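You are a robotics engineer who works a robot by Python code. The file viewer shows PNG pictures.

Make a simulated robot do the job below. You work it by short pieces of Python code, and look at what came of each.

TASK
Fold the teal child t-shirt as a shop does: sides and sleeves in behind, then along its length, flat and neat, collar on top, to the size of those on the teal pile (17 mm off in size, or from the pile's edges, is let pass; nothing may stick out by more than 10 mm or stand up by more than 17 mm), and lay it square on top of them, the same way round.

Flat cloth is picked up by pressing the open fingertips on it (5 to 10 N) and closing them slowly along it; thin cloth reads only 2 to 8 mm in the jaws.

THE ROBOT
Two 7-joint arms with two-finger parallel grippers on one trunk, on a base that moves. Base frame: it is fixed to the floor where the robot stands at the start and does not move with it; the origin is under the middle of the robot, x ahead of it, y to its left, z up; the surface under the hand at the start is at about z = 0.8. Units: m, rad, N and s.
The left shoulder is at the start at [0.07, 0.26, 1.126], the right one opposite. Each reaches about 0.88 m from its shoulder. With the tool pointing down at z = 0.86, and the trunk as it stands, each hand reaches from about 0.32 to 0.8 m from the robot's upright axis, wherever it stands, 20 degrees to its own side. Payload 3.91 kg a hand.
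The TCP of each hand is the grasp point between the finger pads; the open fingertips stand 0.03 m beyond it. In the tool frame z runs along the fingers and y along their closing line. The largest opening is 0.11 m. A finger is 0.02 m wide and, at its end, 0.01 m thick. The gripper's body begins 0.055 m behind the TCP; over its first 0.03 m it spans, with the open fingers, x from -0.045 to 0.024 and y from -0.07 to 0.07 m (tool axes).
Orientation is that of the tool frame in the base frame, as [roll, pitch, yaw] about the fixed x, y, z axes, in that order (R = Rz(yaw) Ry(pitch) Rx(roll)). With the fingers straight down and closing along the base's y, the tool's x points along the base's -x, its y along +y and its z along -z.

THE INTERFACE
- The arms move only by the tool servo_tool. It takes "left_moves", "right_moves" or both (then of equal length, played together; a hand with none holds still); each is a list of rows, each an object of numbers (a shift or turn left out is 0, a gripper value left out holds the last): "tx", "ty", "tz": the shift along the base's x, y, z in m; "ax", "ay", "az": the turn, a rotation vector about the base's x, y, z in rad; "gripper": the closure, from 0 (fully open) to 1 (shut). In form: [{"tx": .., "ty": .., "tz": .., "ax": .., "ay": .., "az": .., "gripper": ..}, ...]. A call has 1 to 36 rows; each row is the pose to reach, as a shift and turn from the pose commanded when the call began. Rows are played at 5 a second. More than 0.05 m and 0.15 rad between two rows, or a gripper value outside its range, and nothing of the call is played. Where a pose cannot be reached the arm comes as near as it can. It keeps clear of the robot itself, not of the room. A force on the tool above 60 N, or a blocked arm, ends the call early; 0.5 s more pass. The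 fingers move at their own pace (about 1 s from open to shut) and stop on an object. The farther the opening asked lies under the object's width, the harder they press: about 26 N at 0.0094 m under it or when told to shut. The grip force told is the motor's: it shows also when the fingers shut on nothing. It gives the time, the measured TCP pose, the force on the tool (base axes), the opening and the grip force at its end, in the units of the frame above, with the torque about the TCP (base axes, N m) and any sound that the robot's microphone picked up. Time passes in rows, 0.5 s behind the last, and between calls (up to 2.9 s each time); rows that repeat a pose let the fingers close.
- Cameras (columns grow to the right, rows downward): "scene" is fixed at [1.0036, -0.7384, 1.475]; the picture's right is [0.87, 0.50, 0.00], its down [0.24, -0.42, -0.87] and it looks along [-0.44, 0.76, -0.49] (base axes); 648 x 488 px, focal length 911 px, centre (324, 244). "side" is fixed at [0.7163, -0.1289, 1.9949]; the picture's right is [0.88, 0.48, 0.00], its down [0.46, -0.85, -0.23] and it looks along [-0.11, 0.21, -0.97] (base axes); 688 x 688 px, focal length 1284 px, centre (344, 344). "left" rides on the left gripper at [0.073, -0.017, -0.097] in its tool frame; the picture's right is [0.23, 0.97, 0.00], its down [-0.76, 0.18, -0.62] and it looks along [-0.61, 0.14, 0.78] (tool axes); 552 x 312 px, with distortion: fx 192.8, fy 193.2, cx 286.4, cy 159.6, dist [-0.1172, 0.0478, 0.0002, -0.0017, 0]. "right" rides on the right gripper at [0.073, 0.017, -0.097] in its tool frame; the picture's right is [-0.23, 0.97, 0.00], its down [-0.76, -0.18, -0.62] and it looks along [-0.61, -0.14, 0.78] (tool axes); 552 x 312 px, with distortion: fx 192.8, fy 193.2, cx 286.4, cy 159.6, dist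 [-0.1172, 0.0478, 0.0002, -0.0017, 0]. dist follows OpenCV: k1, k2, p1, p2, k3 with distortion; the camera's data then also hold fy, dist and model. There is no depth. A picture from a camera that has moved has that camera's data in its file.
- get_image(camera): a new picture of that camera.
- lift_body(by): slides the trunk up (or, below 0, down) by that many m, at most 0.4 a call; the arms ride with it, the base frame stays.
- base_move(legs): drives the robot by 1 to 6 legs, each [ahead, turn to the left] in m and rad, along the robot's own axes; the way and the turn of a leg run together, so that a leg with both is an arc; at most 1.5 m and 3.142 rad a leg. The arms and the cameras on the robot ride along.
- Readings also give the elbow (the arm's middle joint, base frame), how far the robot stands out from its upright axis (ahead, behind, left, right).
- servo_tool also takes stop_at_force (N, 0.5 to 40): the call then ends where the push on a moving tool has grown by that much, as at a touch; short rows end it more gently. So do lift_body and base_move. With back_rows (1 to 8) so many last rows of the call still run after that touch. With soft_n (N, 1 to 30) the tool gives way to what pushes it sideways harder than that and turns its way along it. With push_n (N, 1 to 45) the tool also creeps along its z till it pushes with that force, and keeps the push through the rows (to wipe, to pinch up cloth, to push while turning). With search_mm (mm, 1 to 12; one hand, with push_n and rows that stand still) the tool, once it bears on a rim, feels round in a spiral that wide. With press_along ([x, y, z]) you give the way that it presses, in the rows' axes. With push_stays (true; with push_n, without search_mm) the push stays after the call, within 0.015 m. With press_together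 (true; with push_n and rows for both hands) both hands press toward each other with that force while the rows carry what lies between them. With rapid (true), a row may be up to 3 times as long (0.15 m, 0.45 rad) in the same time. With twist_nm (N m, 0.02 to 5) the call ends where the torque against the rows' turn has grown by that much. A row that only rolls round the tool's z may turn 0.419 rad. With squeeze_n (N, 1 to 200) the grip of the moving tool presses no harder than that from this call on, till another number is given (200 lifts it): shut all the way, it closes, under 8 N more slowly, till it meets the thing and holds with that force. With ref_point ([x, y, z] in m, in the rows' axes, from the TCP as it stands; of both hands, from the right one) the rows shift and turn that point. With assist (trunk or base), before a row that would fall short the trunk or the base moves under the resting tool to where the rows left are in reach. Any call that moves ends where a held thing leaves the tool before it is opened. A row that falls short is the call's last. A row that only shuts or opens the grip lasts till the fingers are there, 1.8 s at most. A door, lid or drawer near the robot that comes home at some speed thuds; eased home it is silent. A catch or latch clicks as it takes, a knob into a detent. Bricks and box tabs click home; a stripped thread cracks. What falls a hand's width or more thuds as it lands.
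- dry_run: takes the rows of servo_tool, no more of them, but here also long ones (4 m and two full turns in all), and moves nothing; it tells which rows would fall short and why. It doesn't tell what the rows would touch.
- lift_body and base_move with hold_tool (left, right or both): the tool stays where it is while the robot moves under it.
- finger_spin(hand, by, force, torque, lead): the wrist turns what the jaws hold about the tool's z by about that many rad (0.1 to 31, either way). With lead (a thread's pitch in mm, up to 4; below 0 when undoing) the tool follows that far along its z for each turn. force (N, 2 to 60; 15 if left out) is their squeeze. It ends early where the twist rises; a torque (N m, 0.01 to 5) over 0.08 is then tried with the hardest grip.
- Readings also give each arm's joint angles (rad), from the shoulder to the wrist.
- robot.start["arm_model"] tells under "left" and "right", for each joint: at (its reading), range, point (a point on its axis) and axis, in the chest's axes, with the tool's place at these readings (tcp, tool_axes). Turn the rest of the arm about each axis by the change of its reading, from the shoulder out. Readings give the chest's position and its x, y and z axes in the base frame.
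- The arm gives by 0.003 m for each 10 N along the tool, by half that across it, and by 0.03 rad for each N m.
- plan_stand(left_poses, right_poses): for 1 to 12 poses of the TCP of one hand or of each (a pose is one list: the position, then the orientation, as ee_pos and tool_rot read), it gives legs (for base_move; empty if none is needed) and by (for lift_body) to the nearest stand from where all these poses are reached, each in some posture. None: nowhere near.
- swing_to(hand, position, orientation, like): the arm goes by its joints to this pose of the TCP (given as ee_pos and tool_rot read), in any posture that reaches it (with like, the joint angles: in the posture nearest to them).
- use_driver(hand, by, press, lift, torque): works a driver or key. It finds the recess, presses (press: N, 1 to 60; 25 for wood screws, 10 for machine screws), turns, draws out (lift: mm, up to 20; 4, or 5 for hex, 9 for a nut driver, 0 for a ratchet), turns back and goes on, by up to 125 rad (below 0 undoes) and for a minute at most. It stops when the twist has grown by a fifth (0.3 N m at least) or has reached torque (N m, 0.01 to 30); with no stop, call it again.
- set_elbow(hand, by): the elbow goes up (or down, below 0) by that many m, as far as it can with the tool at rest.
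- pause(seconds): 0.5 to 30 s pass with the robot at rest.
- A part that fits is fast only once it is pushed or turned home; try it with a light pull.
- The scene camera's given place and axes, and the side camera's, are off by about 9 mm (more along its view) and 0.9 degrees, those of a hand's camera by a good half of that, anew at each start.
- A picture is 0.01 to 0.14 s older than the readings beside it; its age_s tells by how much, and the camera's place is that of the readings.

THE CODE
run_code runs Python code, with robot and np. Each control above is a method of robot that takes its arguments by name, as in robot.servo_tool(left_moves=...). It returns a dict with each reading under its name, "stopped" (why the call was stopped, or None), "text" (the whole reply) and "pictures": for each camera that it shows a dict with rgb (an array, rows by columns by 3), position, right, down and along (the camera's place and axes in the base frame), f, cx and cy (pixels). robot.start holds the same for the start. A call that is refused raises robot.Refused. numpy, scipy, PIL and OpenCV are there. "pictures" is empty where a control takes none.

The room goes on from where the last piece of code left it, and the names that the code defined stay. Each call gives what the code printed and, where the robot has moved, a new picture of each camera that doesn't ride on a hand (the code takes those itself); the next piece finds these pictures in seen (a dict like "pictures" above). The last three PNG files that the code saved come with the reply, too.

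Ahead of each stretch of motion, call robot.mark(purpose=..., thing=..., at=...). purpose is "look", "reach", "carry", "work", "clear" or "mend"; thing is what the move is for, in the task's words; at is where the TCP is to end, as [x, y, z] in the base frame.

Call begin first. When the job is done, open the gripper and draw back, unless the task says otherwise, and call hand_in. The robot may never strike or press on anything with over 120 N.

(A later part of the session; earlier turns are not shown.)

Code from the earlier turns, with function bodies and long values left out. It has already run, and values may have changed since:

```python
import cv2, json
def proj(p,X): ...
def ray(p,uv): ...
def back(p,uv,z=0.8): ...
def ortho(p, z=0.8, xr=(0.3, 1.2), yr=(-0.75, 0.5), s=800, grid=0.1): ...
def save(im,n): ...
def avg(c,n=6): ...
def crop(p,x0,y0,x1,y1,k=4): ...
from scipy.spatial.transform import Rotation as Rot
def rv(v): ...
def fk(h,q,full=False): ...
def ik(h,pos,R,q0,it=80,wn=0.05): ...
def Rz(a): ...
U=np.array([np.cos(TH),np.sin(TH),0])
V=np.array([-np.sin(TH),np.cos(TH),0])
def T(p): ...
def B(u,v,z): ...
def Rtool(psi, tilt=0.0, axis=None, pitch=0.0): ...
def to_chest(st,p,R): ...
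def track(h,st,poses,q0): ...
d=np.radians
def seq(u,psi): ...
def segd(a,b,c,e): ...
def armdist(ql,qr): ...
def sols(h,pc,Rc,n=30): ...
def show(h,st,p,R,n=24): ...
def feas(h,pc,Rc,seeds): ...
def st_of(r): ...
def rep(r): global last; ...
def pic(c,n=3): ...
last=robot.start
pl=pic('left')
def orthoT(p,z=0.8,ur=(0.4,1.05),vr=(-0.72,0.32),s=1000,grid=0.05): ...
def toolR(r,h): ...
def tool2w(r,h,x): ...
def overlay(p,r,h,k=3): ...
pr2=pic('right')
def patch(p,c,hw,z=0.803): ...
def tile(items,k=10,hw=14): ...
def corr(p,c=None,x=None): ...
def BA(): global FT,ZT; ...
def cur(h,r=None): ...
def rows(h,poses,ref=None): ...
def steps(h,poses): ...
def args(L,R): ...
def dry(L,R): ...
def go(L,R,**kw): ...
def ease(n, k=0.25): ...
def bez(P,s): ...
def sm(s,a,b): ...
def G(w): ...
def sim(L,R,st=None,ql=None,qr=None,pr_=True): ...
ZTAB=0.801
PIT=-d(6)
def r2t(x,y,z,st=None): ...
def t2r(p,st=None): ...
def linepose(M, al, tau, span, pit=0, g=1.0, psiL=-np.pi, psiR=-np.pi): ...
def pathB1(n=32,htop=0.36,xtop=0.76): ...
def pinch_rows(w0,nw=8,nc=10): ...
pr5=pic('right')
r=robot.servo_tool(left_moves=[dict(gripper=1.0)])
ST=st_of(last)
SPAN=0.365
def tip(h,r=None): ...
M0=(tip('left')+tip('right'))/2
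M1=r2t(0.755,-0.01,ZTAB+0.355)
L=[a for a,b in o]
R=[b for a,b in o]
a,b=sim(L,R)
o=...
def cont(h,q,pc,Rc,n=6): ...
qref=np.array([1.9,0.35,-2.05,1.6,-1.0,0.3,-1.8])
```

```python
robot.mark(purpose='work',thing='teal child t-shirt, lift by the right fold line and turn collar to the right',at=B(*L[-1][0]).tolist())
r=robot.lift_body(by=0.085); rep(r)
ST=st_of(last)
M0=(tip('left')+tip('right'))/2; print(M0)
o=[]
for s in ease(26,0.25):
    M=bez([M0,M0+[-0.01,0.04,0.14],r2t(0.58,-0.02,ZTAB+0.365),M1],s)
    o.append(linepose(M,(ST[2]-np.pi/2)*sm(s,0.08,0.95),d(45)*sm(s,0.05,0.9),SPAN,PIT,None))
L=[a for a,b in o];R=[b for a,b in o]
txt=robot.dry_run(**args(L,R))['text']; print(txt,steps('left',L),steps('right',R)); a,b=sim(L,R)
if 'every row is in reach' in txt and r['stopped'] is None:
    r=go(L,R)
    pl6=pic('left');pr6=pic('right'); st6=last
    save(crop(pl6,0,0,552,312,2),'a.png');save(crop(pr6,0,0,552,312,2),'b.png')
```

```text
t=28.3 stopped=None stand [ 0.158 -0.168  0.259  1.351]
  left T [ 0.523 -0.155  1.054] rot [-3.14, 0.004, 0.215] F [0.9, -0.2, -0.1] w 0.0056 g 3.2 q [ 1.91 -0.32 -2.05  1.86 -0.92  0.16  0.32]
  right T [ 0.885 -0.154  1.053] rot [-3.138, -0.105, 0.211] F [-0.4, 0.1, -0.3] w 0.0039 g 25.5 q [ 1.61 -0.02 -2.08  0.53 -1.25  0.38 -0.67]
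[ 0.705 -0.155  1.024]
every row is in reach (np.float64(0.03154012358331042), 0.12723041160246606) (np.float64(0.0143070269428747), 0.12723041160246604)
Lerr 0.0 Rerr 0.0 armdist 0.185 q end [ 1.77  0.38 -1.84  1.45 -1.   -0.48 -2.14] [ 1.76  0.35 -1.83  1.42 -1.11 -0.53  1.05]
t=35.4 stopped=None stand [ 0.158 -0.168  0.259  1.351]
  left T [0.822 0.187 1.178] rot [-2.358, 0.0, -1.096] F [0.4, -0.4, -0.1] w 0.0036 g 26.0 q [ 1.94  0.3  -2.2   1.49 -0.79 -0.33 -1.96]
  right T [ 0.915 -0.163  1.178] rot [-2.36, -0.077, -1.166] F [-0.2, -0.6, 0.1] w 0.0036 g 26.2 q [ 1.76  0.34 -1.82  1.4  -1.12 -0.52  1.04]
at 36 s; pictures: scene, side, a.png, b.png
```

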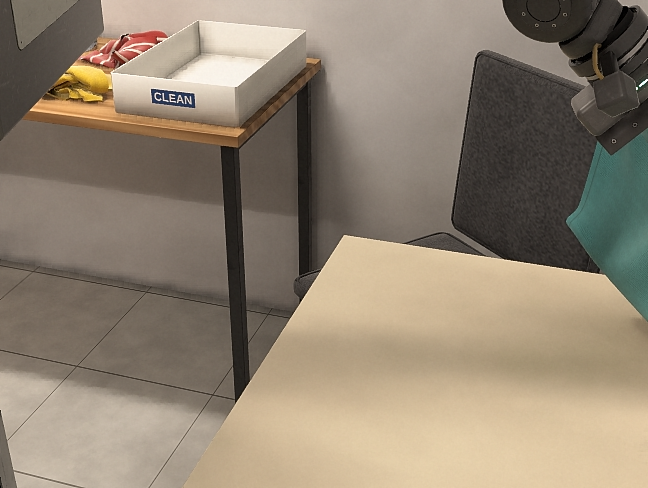

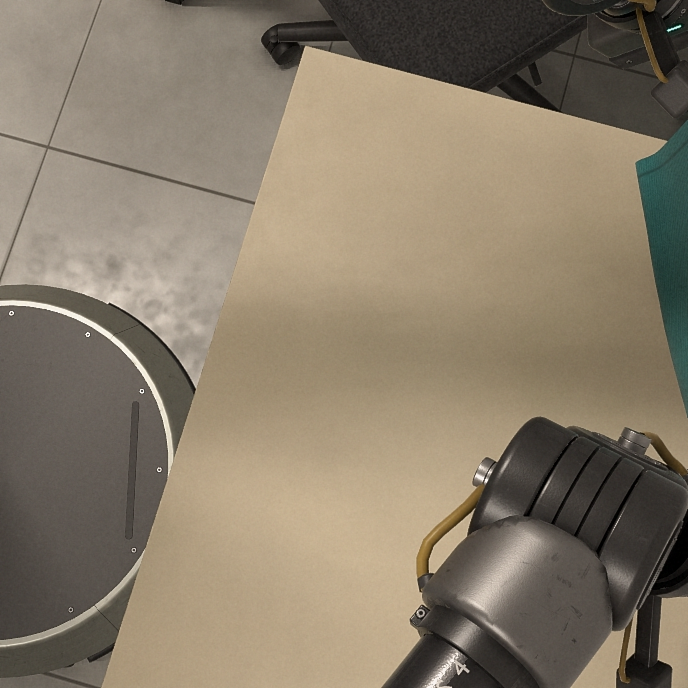

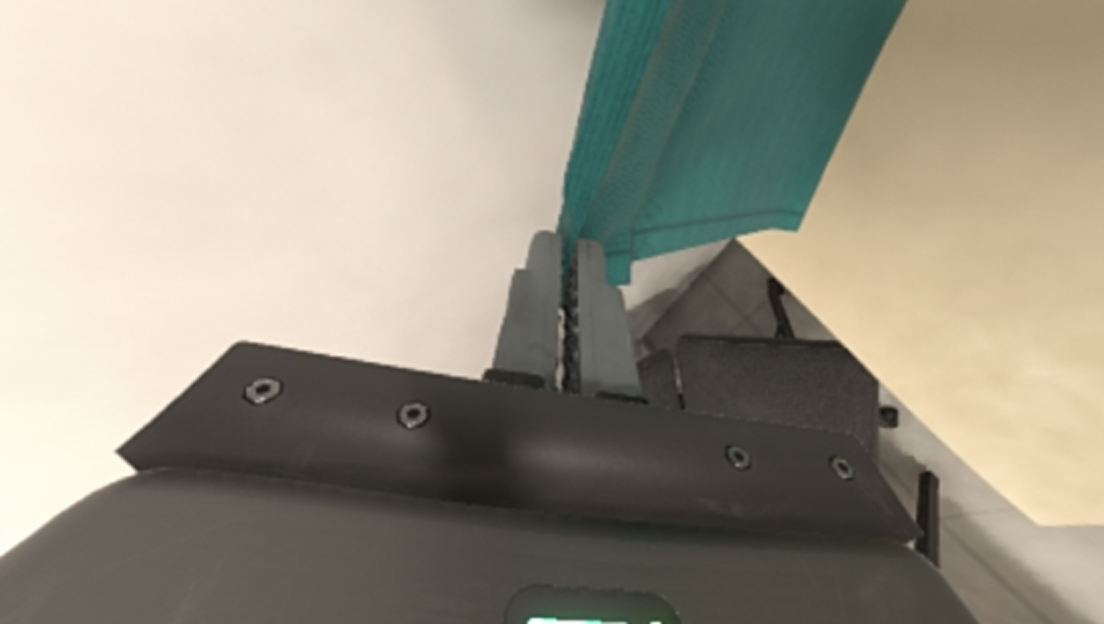

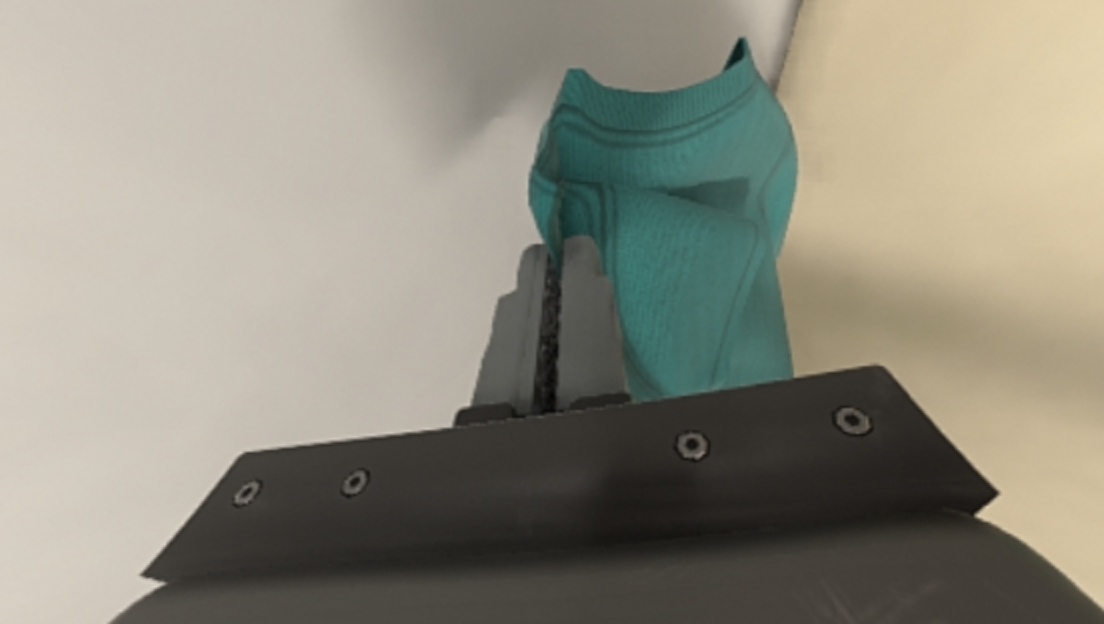

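```python
from scipy.interpolate import PchipInterpolator as PC
def along(K,n,k=0.2):
    # K: key rows; first 2 or 3 columns are lengths; even speed with soft ends
    K=np.array(K,float); dd=np.r_[0,np.cumsum(np.linalg.norm(np.diff(K[:,:2],axis=0),axis=1))]
    return PC(dd/dd[-1],K)(ease(n,k))
K=[(0.755,0.355,45,0),(0.748,0.334,45,0),(0.72,0.305,45,0),(0.57,0.15,43,0),(0.47,0.055,41,2),(0.435,0.027,40,4),(0.402,0.017,40,6)]
o=[linepose(r2t(x,-0.01,ZTAB+h),ST[2]-np.pi/2-d(e),d(t),SPAN,PIT,None) for x,h,t,e in along(K,30)]
L=[a for a,b in o];R=[b for a,b in o]
txt=robot.dry_run(**args(L,R))['text']; print(txt,steps('left',L),steps('right',R)); a,b=sim(L,R)
if 'every row is in reach' in txt:
    robot.mark(purpose='work',thing='teal child t-shirt, lay down with right side and sleeve in behind',at=B(*L[-1][0]).tolist())
    r=go(L,R)
    pl7=pic('left');pr7=pic('right'); st7=last
    save(crop(pl7,0,0,552,312,2),'a.png');save(crop(pr7,0,0,552,312,2),'b.png')
```

```text
right hand would fall short: row 26, 27, 28, 29, 30 (row 26: joint 3, 5 at its end (1 is at the shoulder); short by 0.018 m and 0.017 rad; another posture of the arm reaches the last pose; with assist the robot looks for a place from which the rows are in reach) (np.float64(0.019958648216446172), 0.018312901841055957) (np.float64(0.021986182720419637), 0.01831290184105595)
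Lerr 0.0288 Rerr 0.1002 armdist 0.266 q end [ 1.24  0.33 -2.56  2.    0.16 -1.34 -2.42] [ 1.19 -0.29 -2.56  1.98 -1.46 -0.98  2.99]
at 36 s; pictures: scene, side
```

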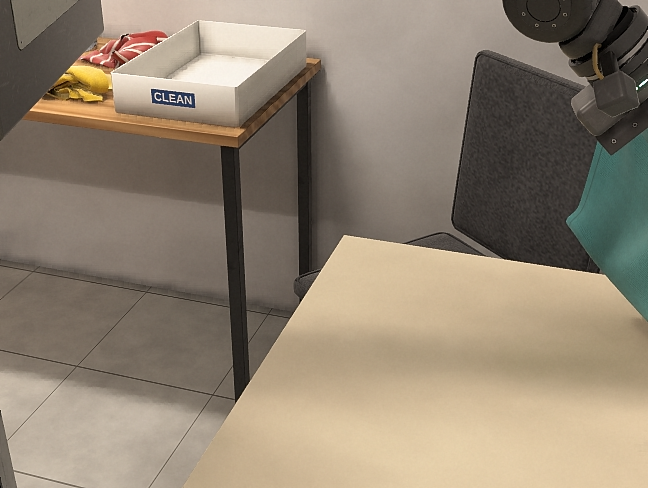

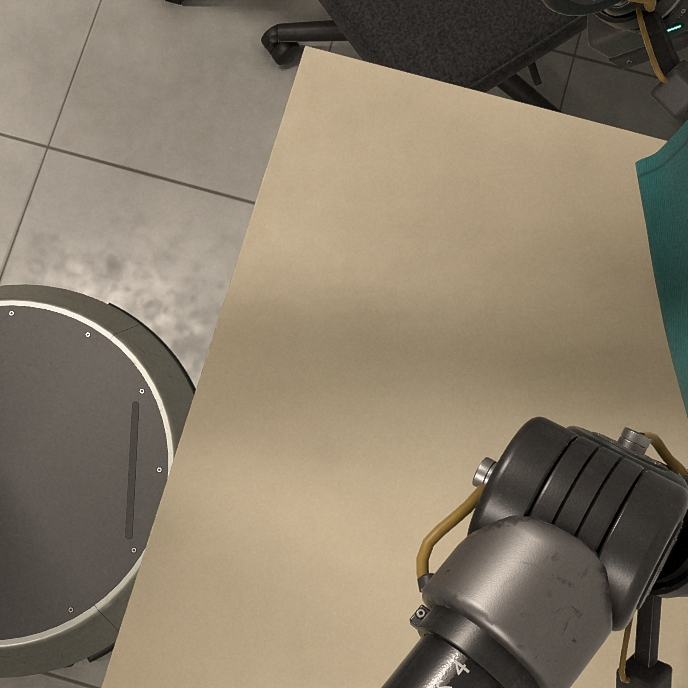

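```python
def layK(tf,e,xe=0.402,my=-0.01,he=0.015):
    return [(0.755,0.355,45,0,-0.01),(0.748,0.334,44,0,-0.01),(0.72,0.305,42,0,-0.01),(0.57,0.15,(tf+40)/2-3,0,my),(0.47,0.055,tf,e/3,my),(0.435,0.026,tf,e*2/3,my),(xe,he,tf,e,my)]
def lay(K,n=30):
    o=[linepose(r2t(x,my,ZTAB+h),ST[2]-np.pi/2-d(e),d(t),SPAN,PIT,None) for x,h,t,e,my in along(K,n)]
    return [a for a,b in o],[b for a,b in o]
for tf,e,my in [(35,0,-0.01),(30,6,-0.01),(30,0,-0.01),(25,6,-0.01),(25,0,-0.01),(30,4,0.01),(20,4,-0.01)]:
    L,R=lay(layK(tf,e,my=my)); print(tf,e,my,robot.dry_run(**args(L,R))['text'][:230]); a,b=sim(L,R)
```

```text
35 0 -0.01 every row is in reach
Lerr 0.0 Rerr 0.0001 armdist 0.342 q end [ 1.    0.48 -2.05  2.01 -0.74 -1.36 -1.99] [ 1.19  0.07 -2.44  1.95 -1.46 -1.17  2.35]
30 6 -0.01 every row is in reach
Lerr 0.0 Rerr 0.0 armdist 0.342 q end [ 0.99  0.56 -1.93  1.98 -0.67 -1.18 -2.28] [ 1.21  0.04 -2.43  1.98 -1.45 -1.03  2.44]
30 0 -0.01 every row is in reach
Lerr 0.0 Rerr 0.0 armdist 0.342 q end [ 0.88  0.52 -1.78  2.   -1.03 -1.28 -1.94] [ 1.14  0.25 -2.2   1.96 -1.38 -1.15  1.98]
25 6 -0.01 every row is in reach
Lerr 0.0 Rerr 0.0 armdist 0.342 q end [ 0.97  0.55 -1.8   1.95 -0.94 -1.08 -2.13] [ 1.21  0.16 -2.29  1.98 -1.37 -0.98  2.18]
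25 0 -0.01 every row is in reach
Lerr 0.0 Rerr 0.0 armdist 0.342 q end [ 0.98  0.48 -1.84  1.98 -1.15 -1.13 -1.77] [ 1.14  0.32 -2.11  1.96 -1.3  -1.05  1.79]
30 4 0.01 every row is in reach
Lerr 0.0 Rerr 0.0 armdist 0.342 q end [ 0.98  0.62 -1.95  2.01 -0.6  -1.19 -2.31] [ 1.21  0.02 -2.4   1.95 -1.43 -1.02  2.37]
20 4 -0.01 every row is in reach
Lerr 0.0 Rerr 0.0 armdist 0.342 q end [ 1.03  0.5  -1.83  1.94 -1.08 -0.96 -1.93] [ 1.19  0.28 -2.15  1.96 -1.29 -0.91  1.88]
at 36 s; pictures: scene, side
```

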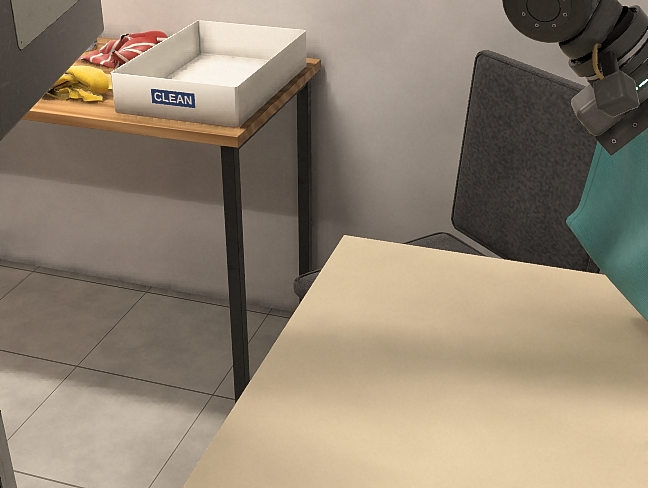

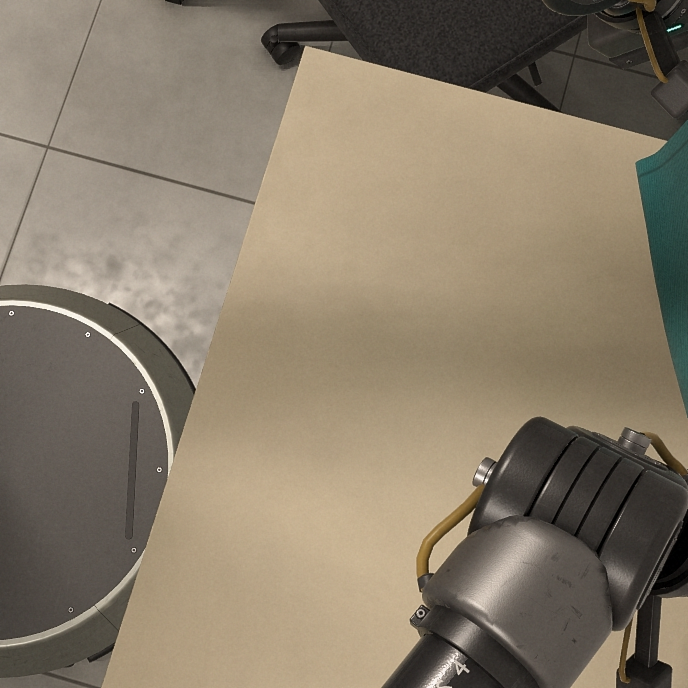

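```python
L,R=lay(layK(30,3,he=0.014))
txt=robot.dry_run(**args(L,R))['text']; print(txt)
if 'every row is in reach' in txt:
    robot.mark(purpose='work',thing='teal child t-shirt, lay down with right side and sleeve in behind',at=B(*L[-1][0]).tolist())
    r=go(L,R)
    pl7=pic('left');pr7=pic('right'); st7=last
    save(crop(pl7,0,0,552,312,2),'a.png');save(crop(pr7,0,0,552,312,2),'b.png')
    save(crop(avg('scene',3),200,250,648,488,3),'c.png')
```

```text
every row is in reach
t=42.9 stopped=None stand [ 0.158 -0.168  0.259  1.351]
  left T [0.497 0.101 0.842] rot [-2.618, -0.005, -1.155] F [0.1, 0.0, 0.2] w 0.0036 g 26.4 q [ 1.15  0.45 -2.18  2.   -0.73 -1.17 -1.93]
  right T [ 0.57  -0.253  0.841] rot [-2.613, -0.089, -1.208] F [-0.1, -0.2, 0.3] w 0.0036 g 26.0 q [ 1.19  0.11 -2.35  1.96 -1.43 -1.07  2.28]
at 43 s; pictures: scene, side, a.png, b.png, c.png
```

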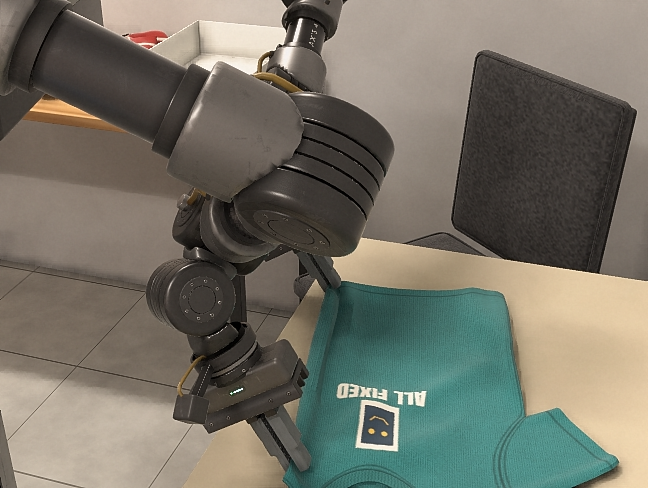

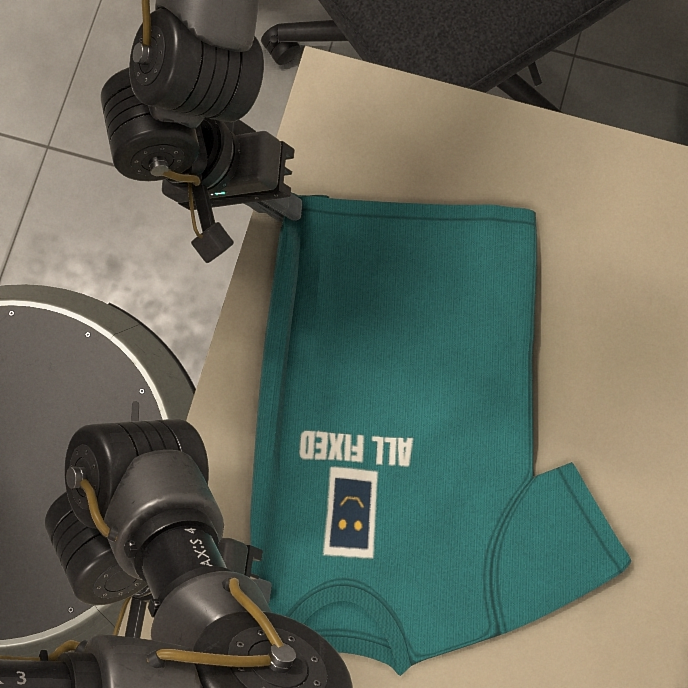

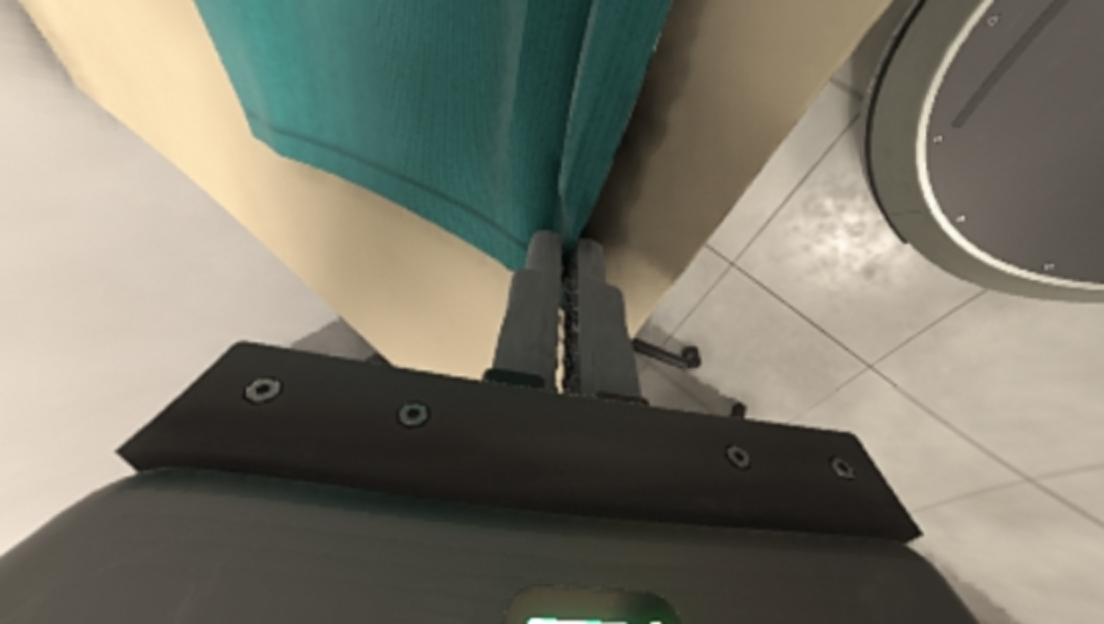

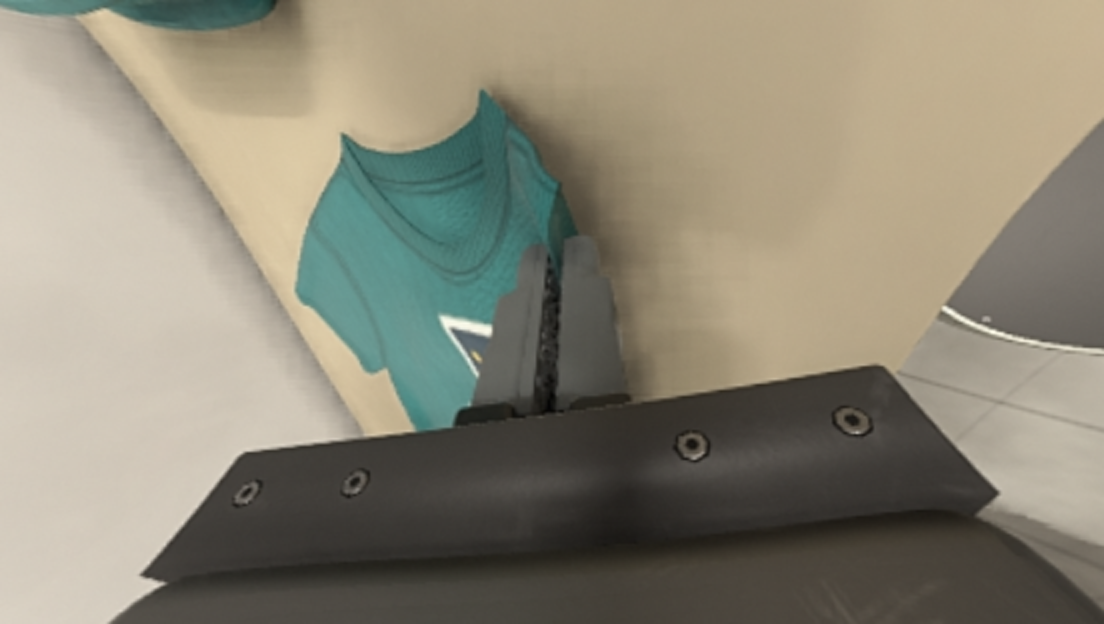

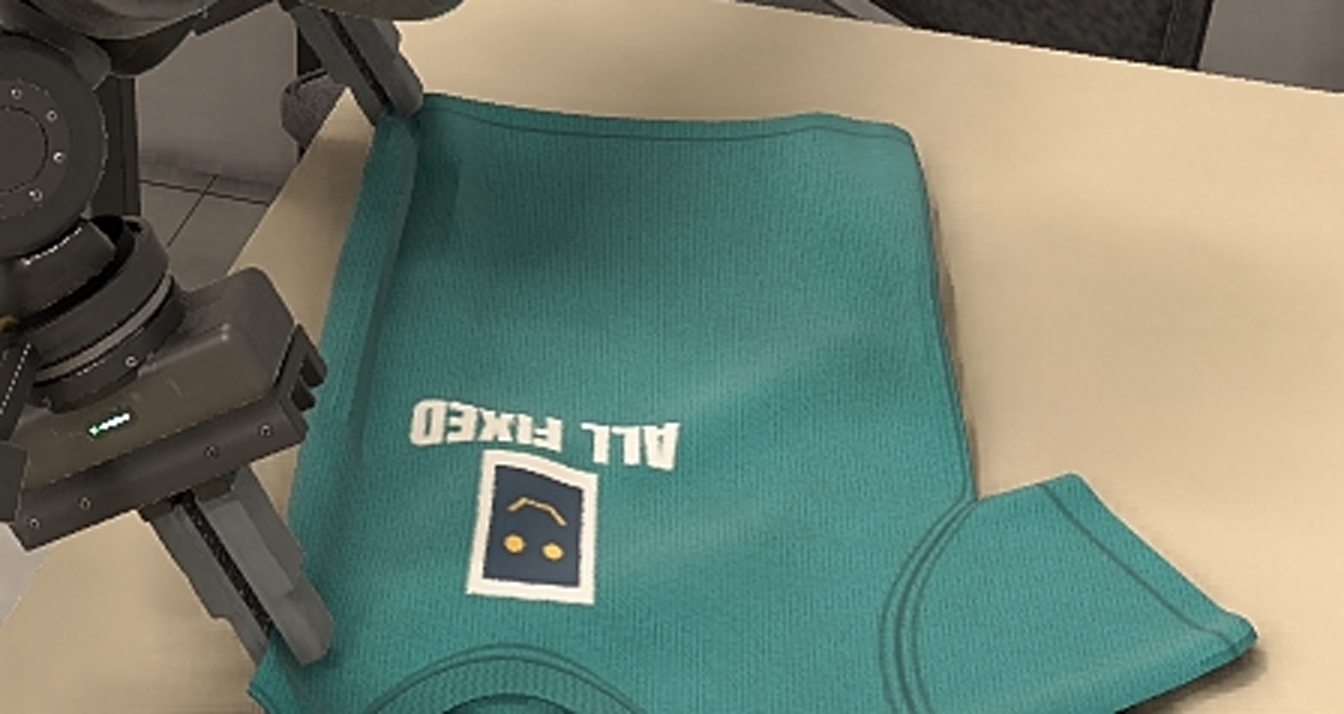

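```python
def orthoF(p,z,o,al,xr,yr,s=1500,grid=0.02):
    # frame with origin o (table u,v), x axis at table angle al; picture up = +x, left = +y
    H=int(round((xr[1]-xr[0])*s));W=int(round((yr[1]-yr[0])*s))
    xs=xr[1]-np.arange(H)/s; ys=yr[1]-np.arange(W)/s
    ex=np.cos(al)*U+np.sin(al)*V; ey=-np.sin(al)*U+np.cos(al)*V
    X=B(o[0],o[1],z)+xs[:,None,None]*ex+ys[None,:,None]*ey
    uv=np.nan_to_num(proj(corr(p),X),nan=-10).astype(np.float32)
    im=cv2.remap(p['rgb'],uv[...,0],uv[...,1],cv2.INTER_CUBIC)
    if grid:
        ov=im.copy()
        for x in np.arange(np.ceil(xr[0]/grid)*grid,xr[1],grid):
            r=int(round((xr[1]-x)*s)); cv2.line(ov,(0,r),(W,r),(255,0,0),1)
            for oo in (im,ov): cv2.putText(oo,'%.2f'%x,(2,r-2),0,0.35,(255,0,0),1)
        for i,y in enumerate(np.arange(np.ceil(yr[0]/grid)*grid,yr[1],grid)):
            c=int(round((yr[1]-y)*s)); cv2.line(ov,(c,0),(c,H),(255,0,0),1)
            for oo in (im,ov): cv2.putText(oo,'%.2f'%y,(c+2,12+12*(i%2)),0,0.35,(255,0,0),1)
        im=cv2.addWeighted(im,0.82,ov,0.18,0)
    return im
def bright(im,g=1.5): return np.clip(im.astype(float)*g,0,255).astype(np.uint8)
sd7=pic('side',4); sc7=pic('scene',4)
O1=(tip('left')+tip('right'))/2; A1=ST[2]-d(3); print(O1,A1)
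save(bright(orthoF(sd7,0.806,O1,A1,(-0.06,0.38),(-0.28,0.24),2000),1.4),'a.png')
save(bright(orthoF(sc7,0.806,O1,A1,(-0.06,0.38),(-0.28,0.24),2000),1.2),'b.png')
```

```text
[ 0.549 -0.075  0.816] 0.20696462444486752
at 43 s; pictures: a.png, b.png
```

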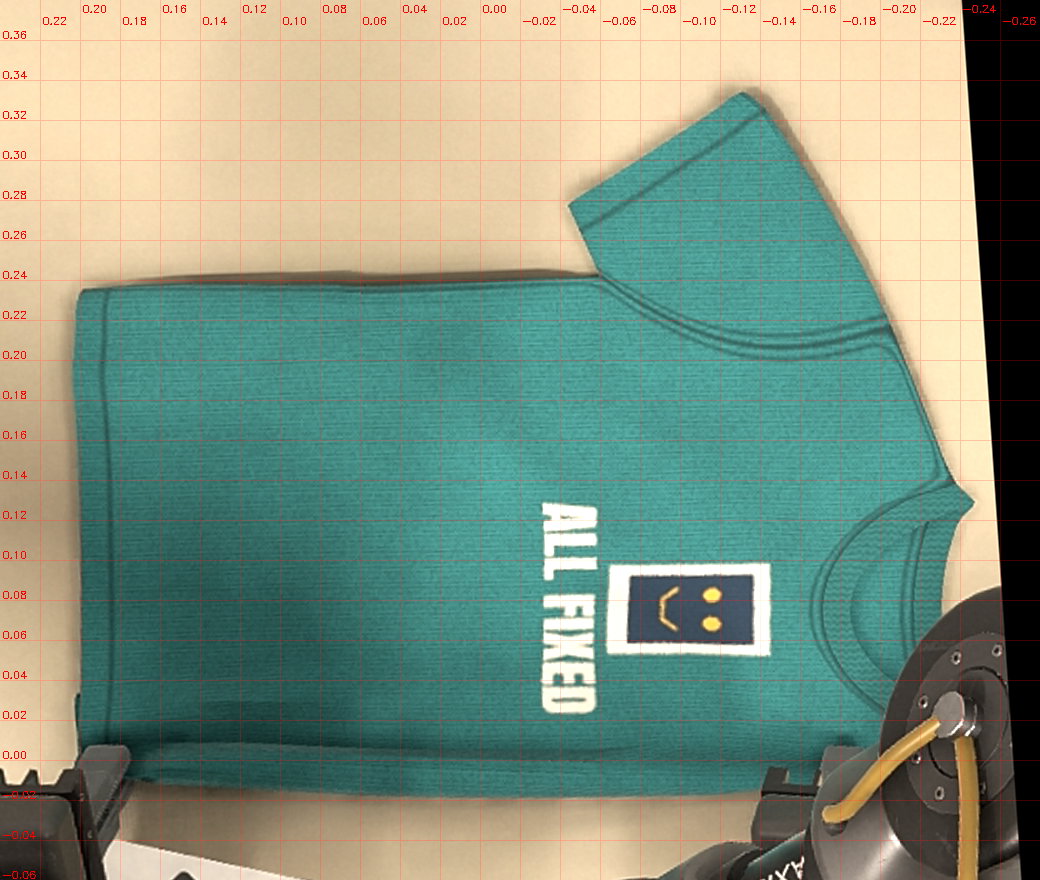

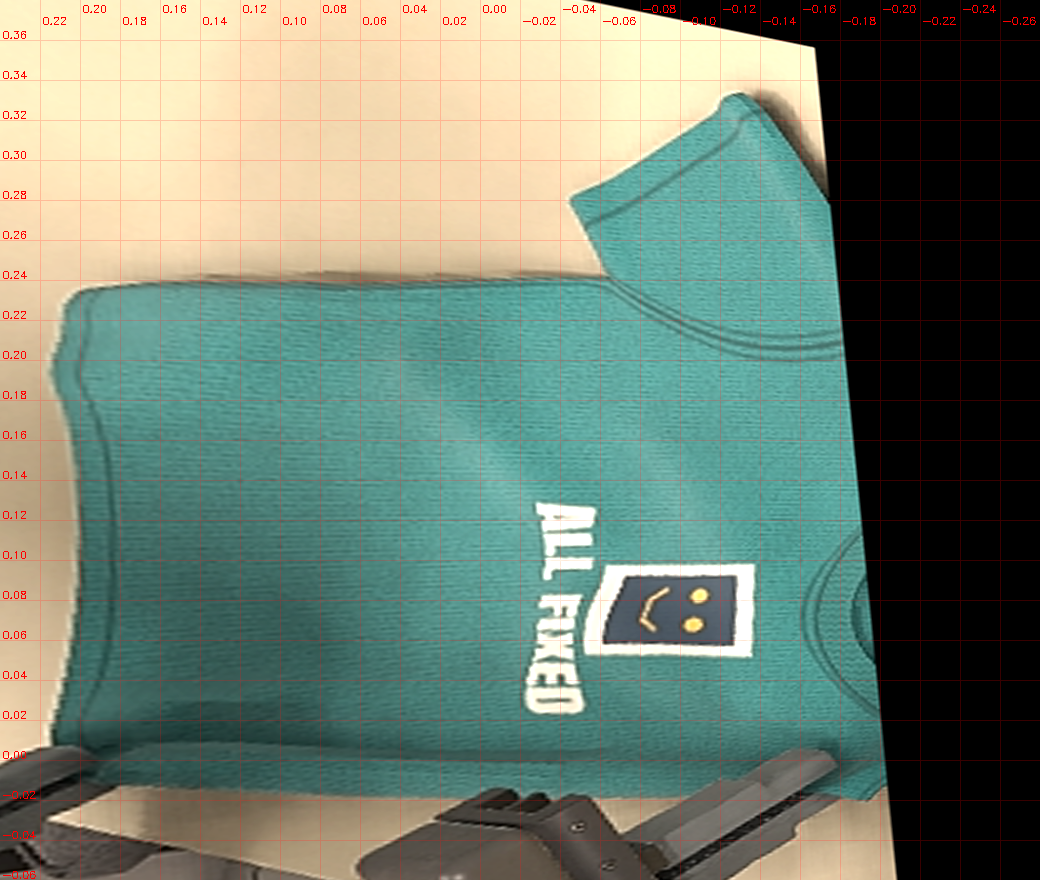

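```python
def slerp(Ra,Rb,s): return rv(Rot.from_matrix(Rb@Ra.T).as_rotvec()*s)@Ra
def release_to(h,tipT,RT,w1,n=10,backd=0.03,w0=0.016,extra=(0,0,0)):
    p0,Ra=cur(h); t0=p0+Ra[:,2]*0.03; o=[(p0,Ra,G(w0)),(p0-Ra[:,2]*0.002,Ra,G(w0+0.008))]
    for s in ease(n,0.35):
        t=bez([t0-Ra[:,2]*0.002,t0-Ra[:,2]*backd*1.3+np.array(extra),tipT+[0,0,0.005],tipT],s); Rm=slerp(Ra,RT,sm(s,0.1,1))
        o.append((t-Rm[:,2]*0.03,Rm,G(w0+0.008+(w1-w0-0.008)*sm(s,0.3,0.9))))
    return o
Rv=Rz(ST[2]-np.pi/2)@Rtool(-np.pi)
L=release_to('left',r2t(0.44,0.189,ZTAB+0.06),Rv,0.045); R=release_to('right',r2t(0.44,-0.179,ZTAB+0.06),Rv,0.045)
txt=robot.dry_run(**args(L,R))['text']; print(txt,steps('left',L),steps('right',R))
if 'every row is in reach' in txt:
    robot.mark(purpose='clear',thing='teal child t-shirt, right fold',at=B(*L[-1][0]).tolist())
    r=go(L,R)
    sd8=pic('side',3); sc8=pic('scene',3)
    save(bright(orthoF(sd8,0.806,O1,A1,(-0.06,0.38),(-0.28,0.24),2000),1.4),'a.png')
    save(crop(sc8,200,250,648,488,3),'c.png')
    save(np.vstack([crop(pic('left'),0,0,552,220,2),crop(pic('right'),0,0,552,220,2)]),'b.png')
```

```text
every row is in reach (np.float64(0.013787578979976366), 0.12117463878094281) (np.float64(0.01692253914902912), 0.12475963000990002)
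t=46.4 stopped=None stand [ 0.158 -0.168  0.259  1.351]
  left T [0.534 0.127 0.891] rot [-3.138, 0.002, -1.094] F [0.1, -0.2, -0.3] w 0.0459 g 0.0 q [ 1.32  0.47 -1.92  1.79 -1.16 -0.33 -1.84]
  right T [ 0.629 -0.229  0.89 ] rot [-3.136, 0.002, -1.098] F [-0.1, 0.0, -0.3] w 0.0456 g 0.0 q [ 1.4   0.38 -2.08  1.8  -1.04 -0.28  1.38]
at 46 s; pictures: scene, side, a.png, c.png, b.png
```

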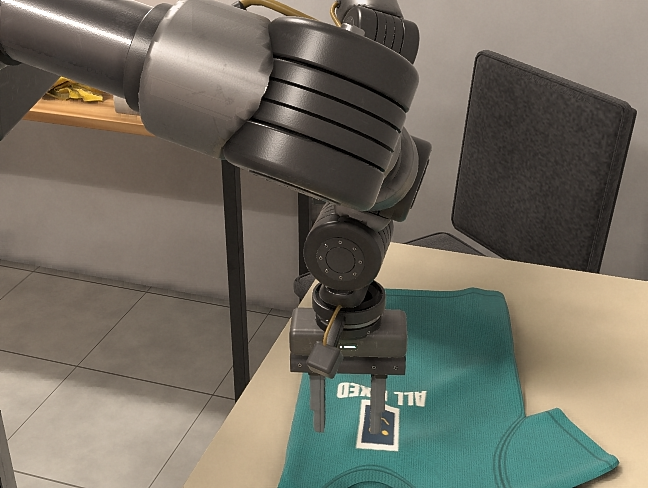

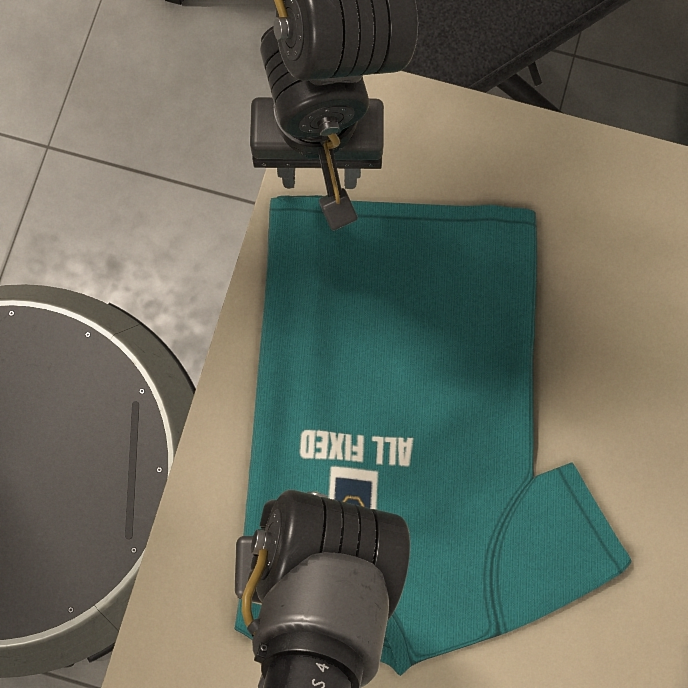

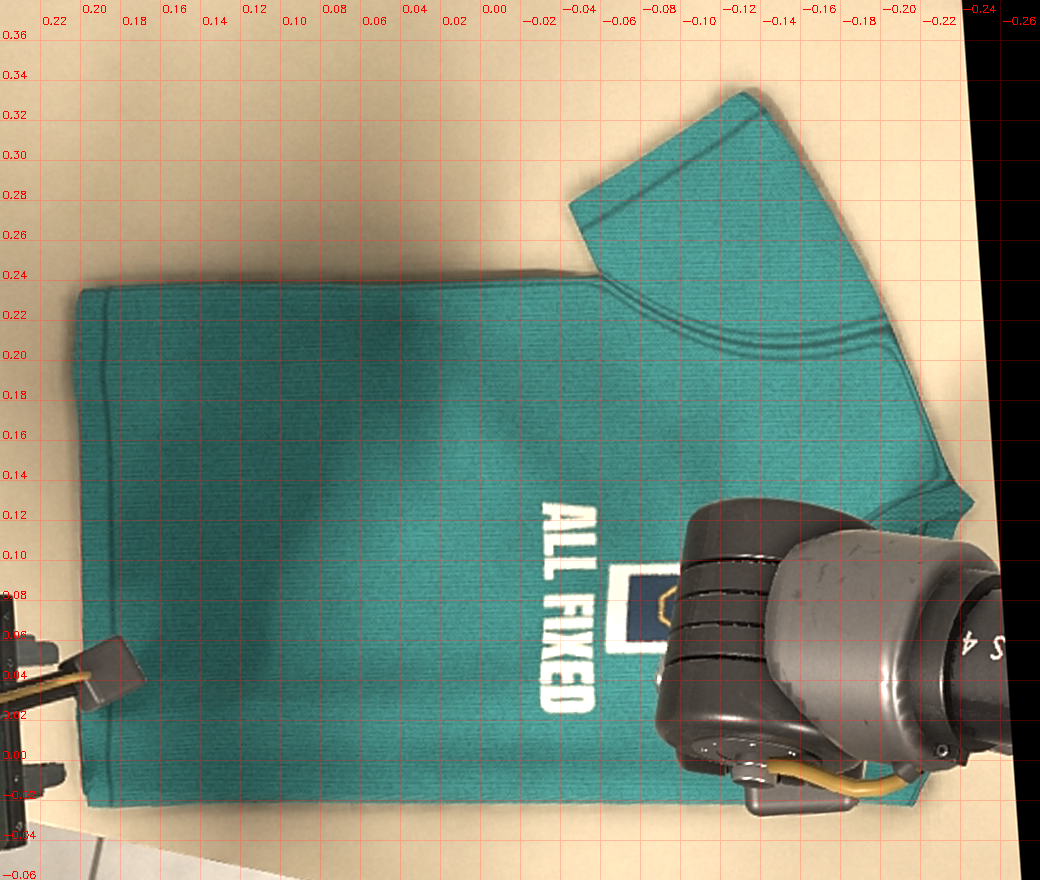

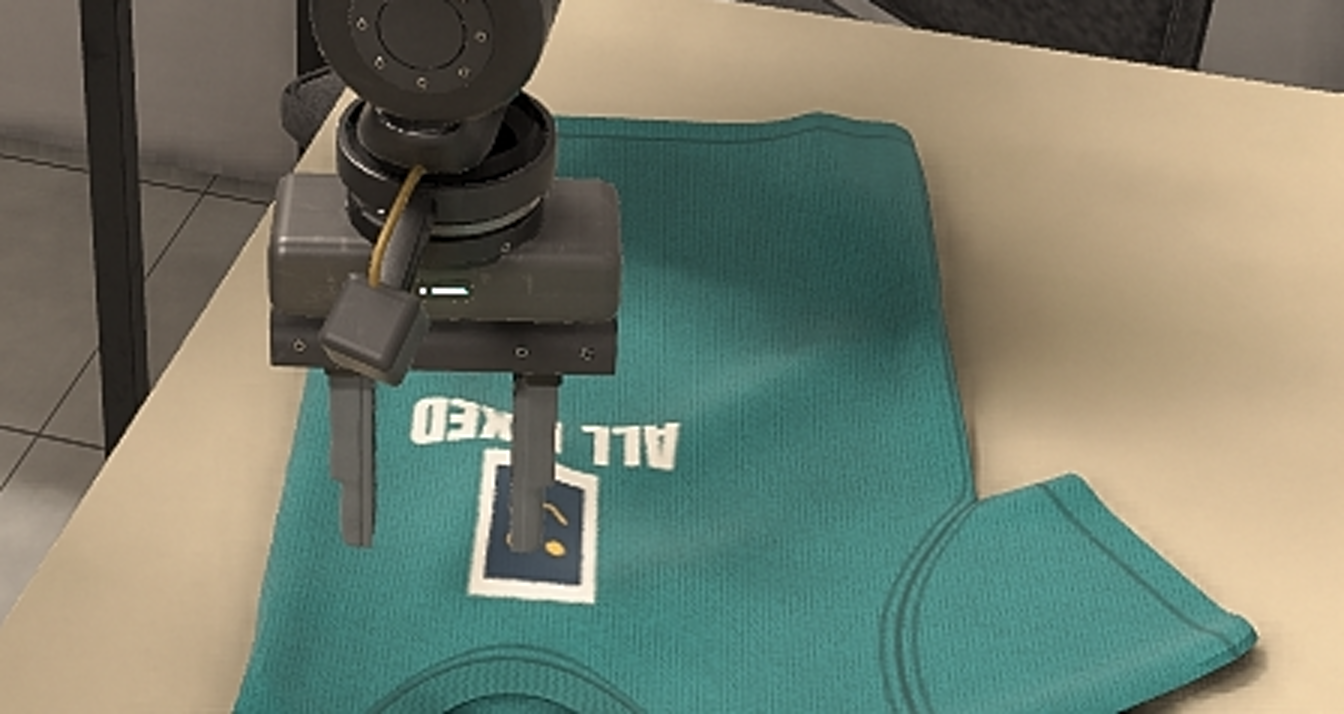

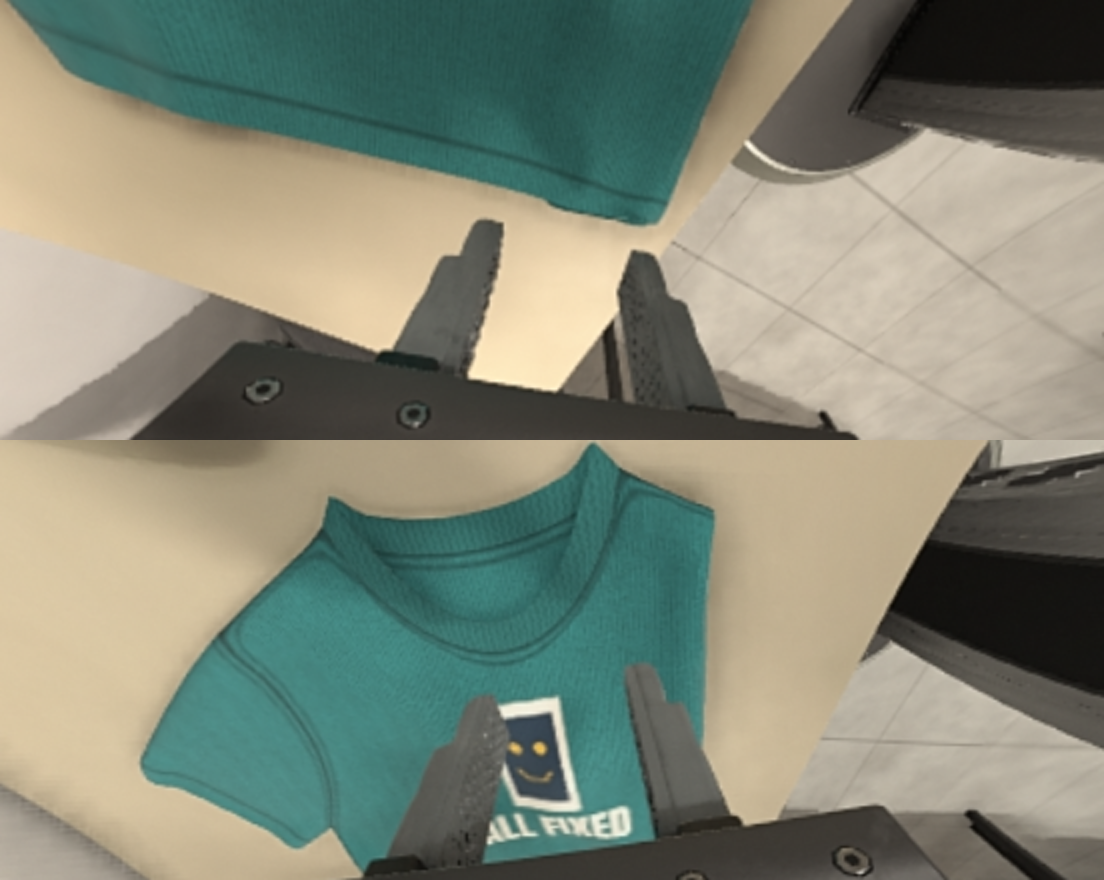

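```python
def f2t(x,y,z,o=None,al=None):
    o=O1 if o is None else o; al=A1 if al is None else al
    return np.array([o[0]+x*np.cos(al)-y*np.sin(al),o[1]+x*np.sin(al)+y*np.cos(al),z])
robot.mark(purpose='reach',thing='teal child t-shirt, left fold line',at=B(*f2t(0.165,0.18,0.89)).tolist())
r=robot.base_move(legs=[[0.128,float(A1-ST[2])]]); rep(r); ST=st_of(last)
pl9=pic('left');pr9=pic('right');sd9=pic('side')
save(np.vstack([crop(pl9,0,0,552,220,2),crop(pr9,0,0,552,220,2)]),'b.png')
rowsI=[]
for z in (0.85,0.86):
    rowsI.append(np.hstack([orthoF(p,z,(0,0),0,(0.68,0.92),(-0.59,-0.31),1700) for p in (pl,pr2,pr5)]))
save(np.vstack(rowsI),'a.png')
```

```text
t=48.4 stopped=None stand [ 0.28  -0.142  0.207  1.351]
  left T [0.675 0.137 0.891] rot [-3.14, 0.0, -1.147] F [0.0, 0.1, -0.1] w 0.0459 g 0.0 q [ 1.32  0.47 -1.92  1.79 -1.16 -0.32 -1.84]
  right T [ 0.75  -0.223  0.891] rot [-3.135, 0.002, -1.15] F [-0.3, 0.0, 0.2] w 0.0456 g 0.1 q [ 1.4   0.38 -2.08  1.8  -1.04 -0.28  1.38]
at 48 s; pictures: scene, side, b.png, a.png
```

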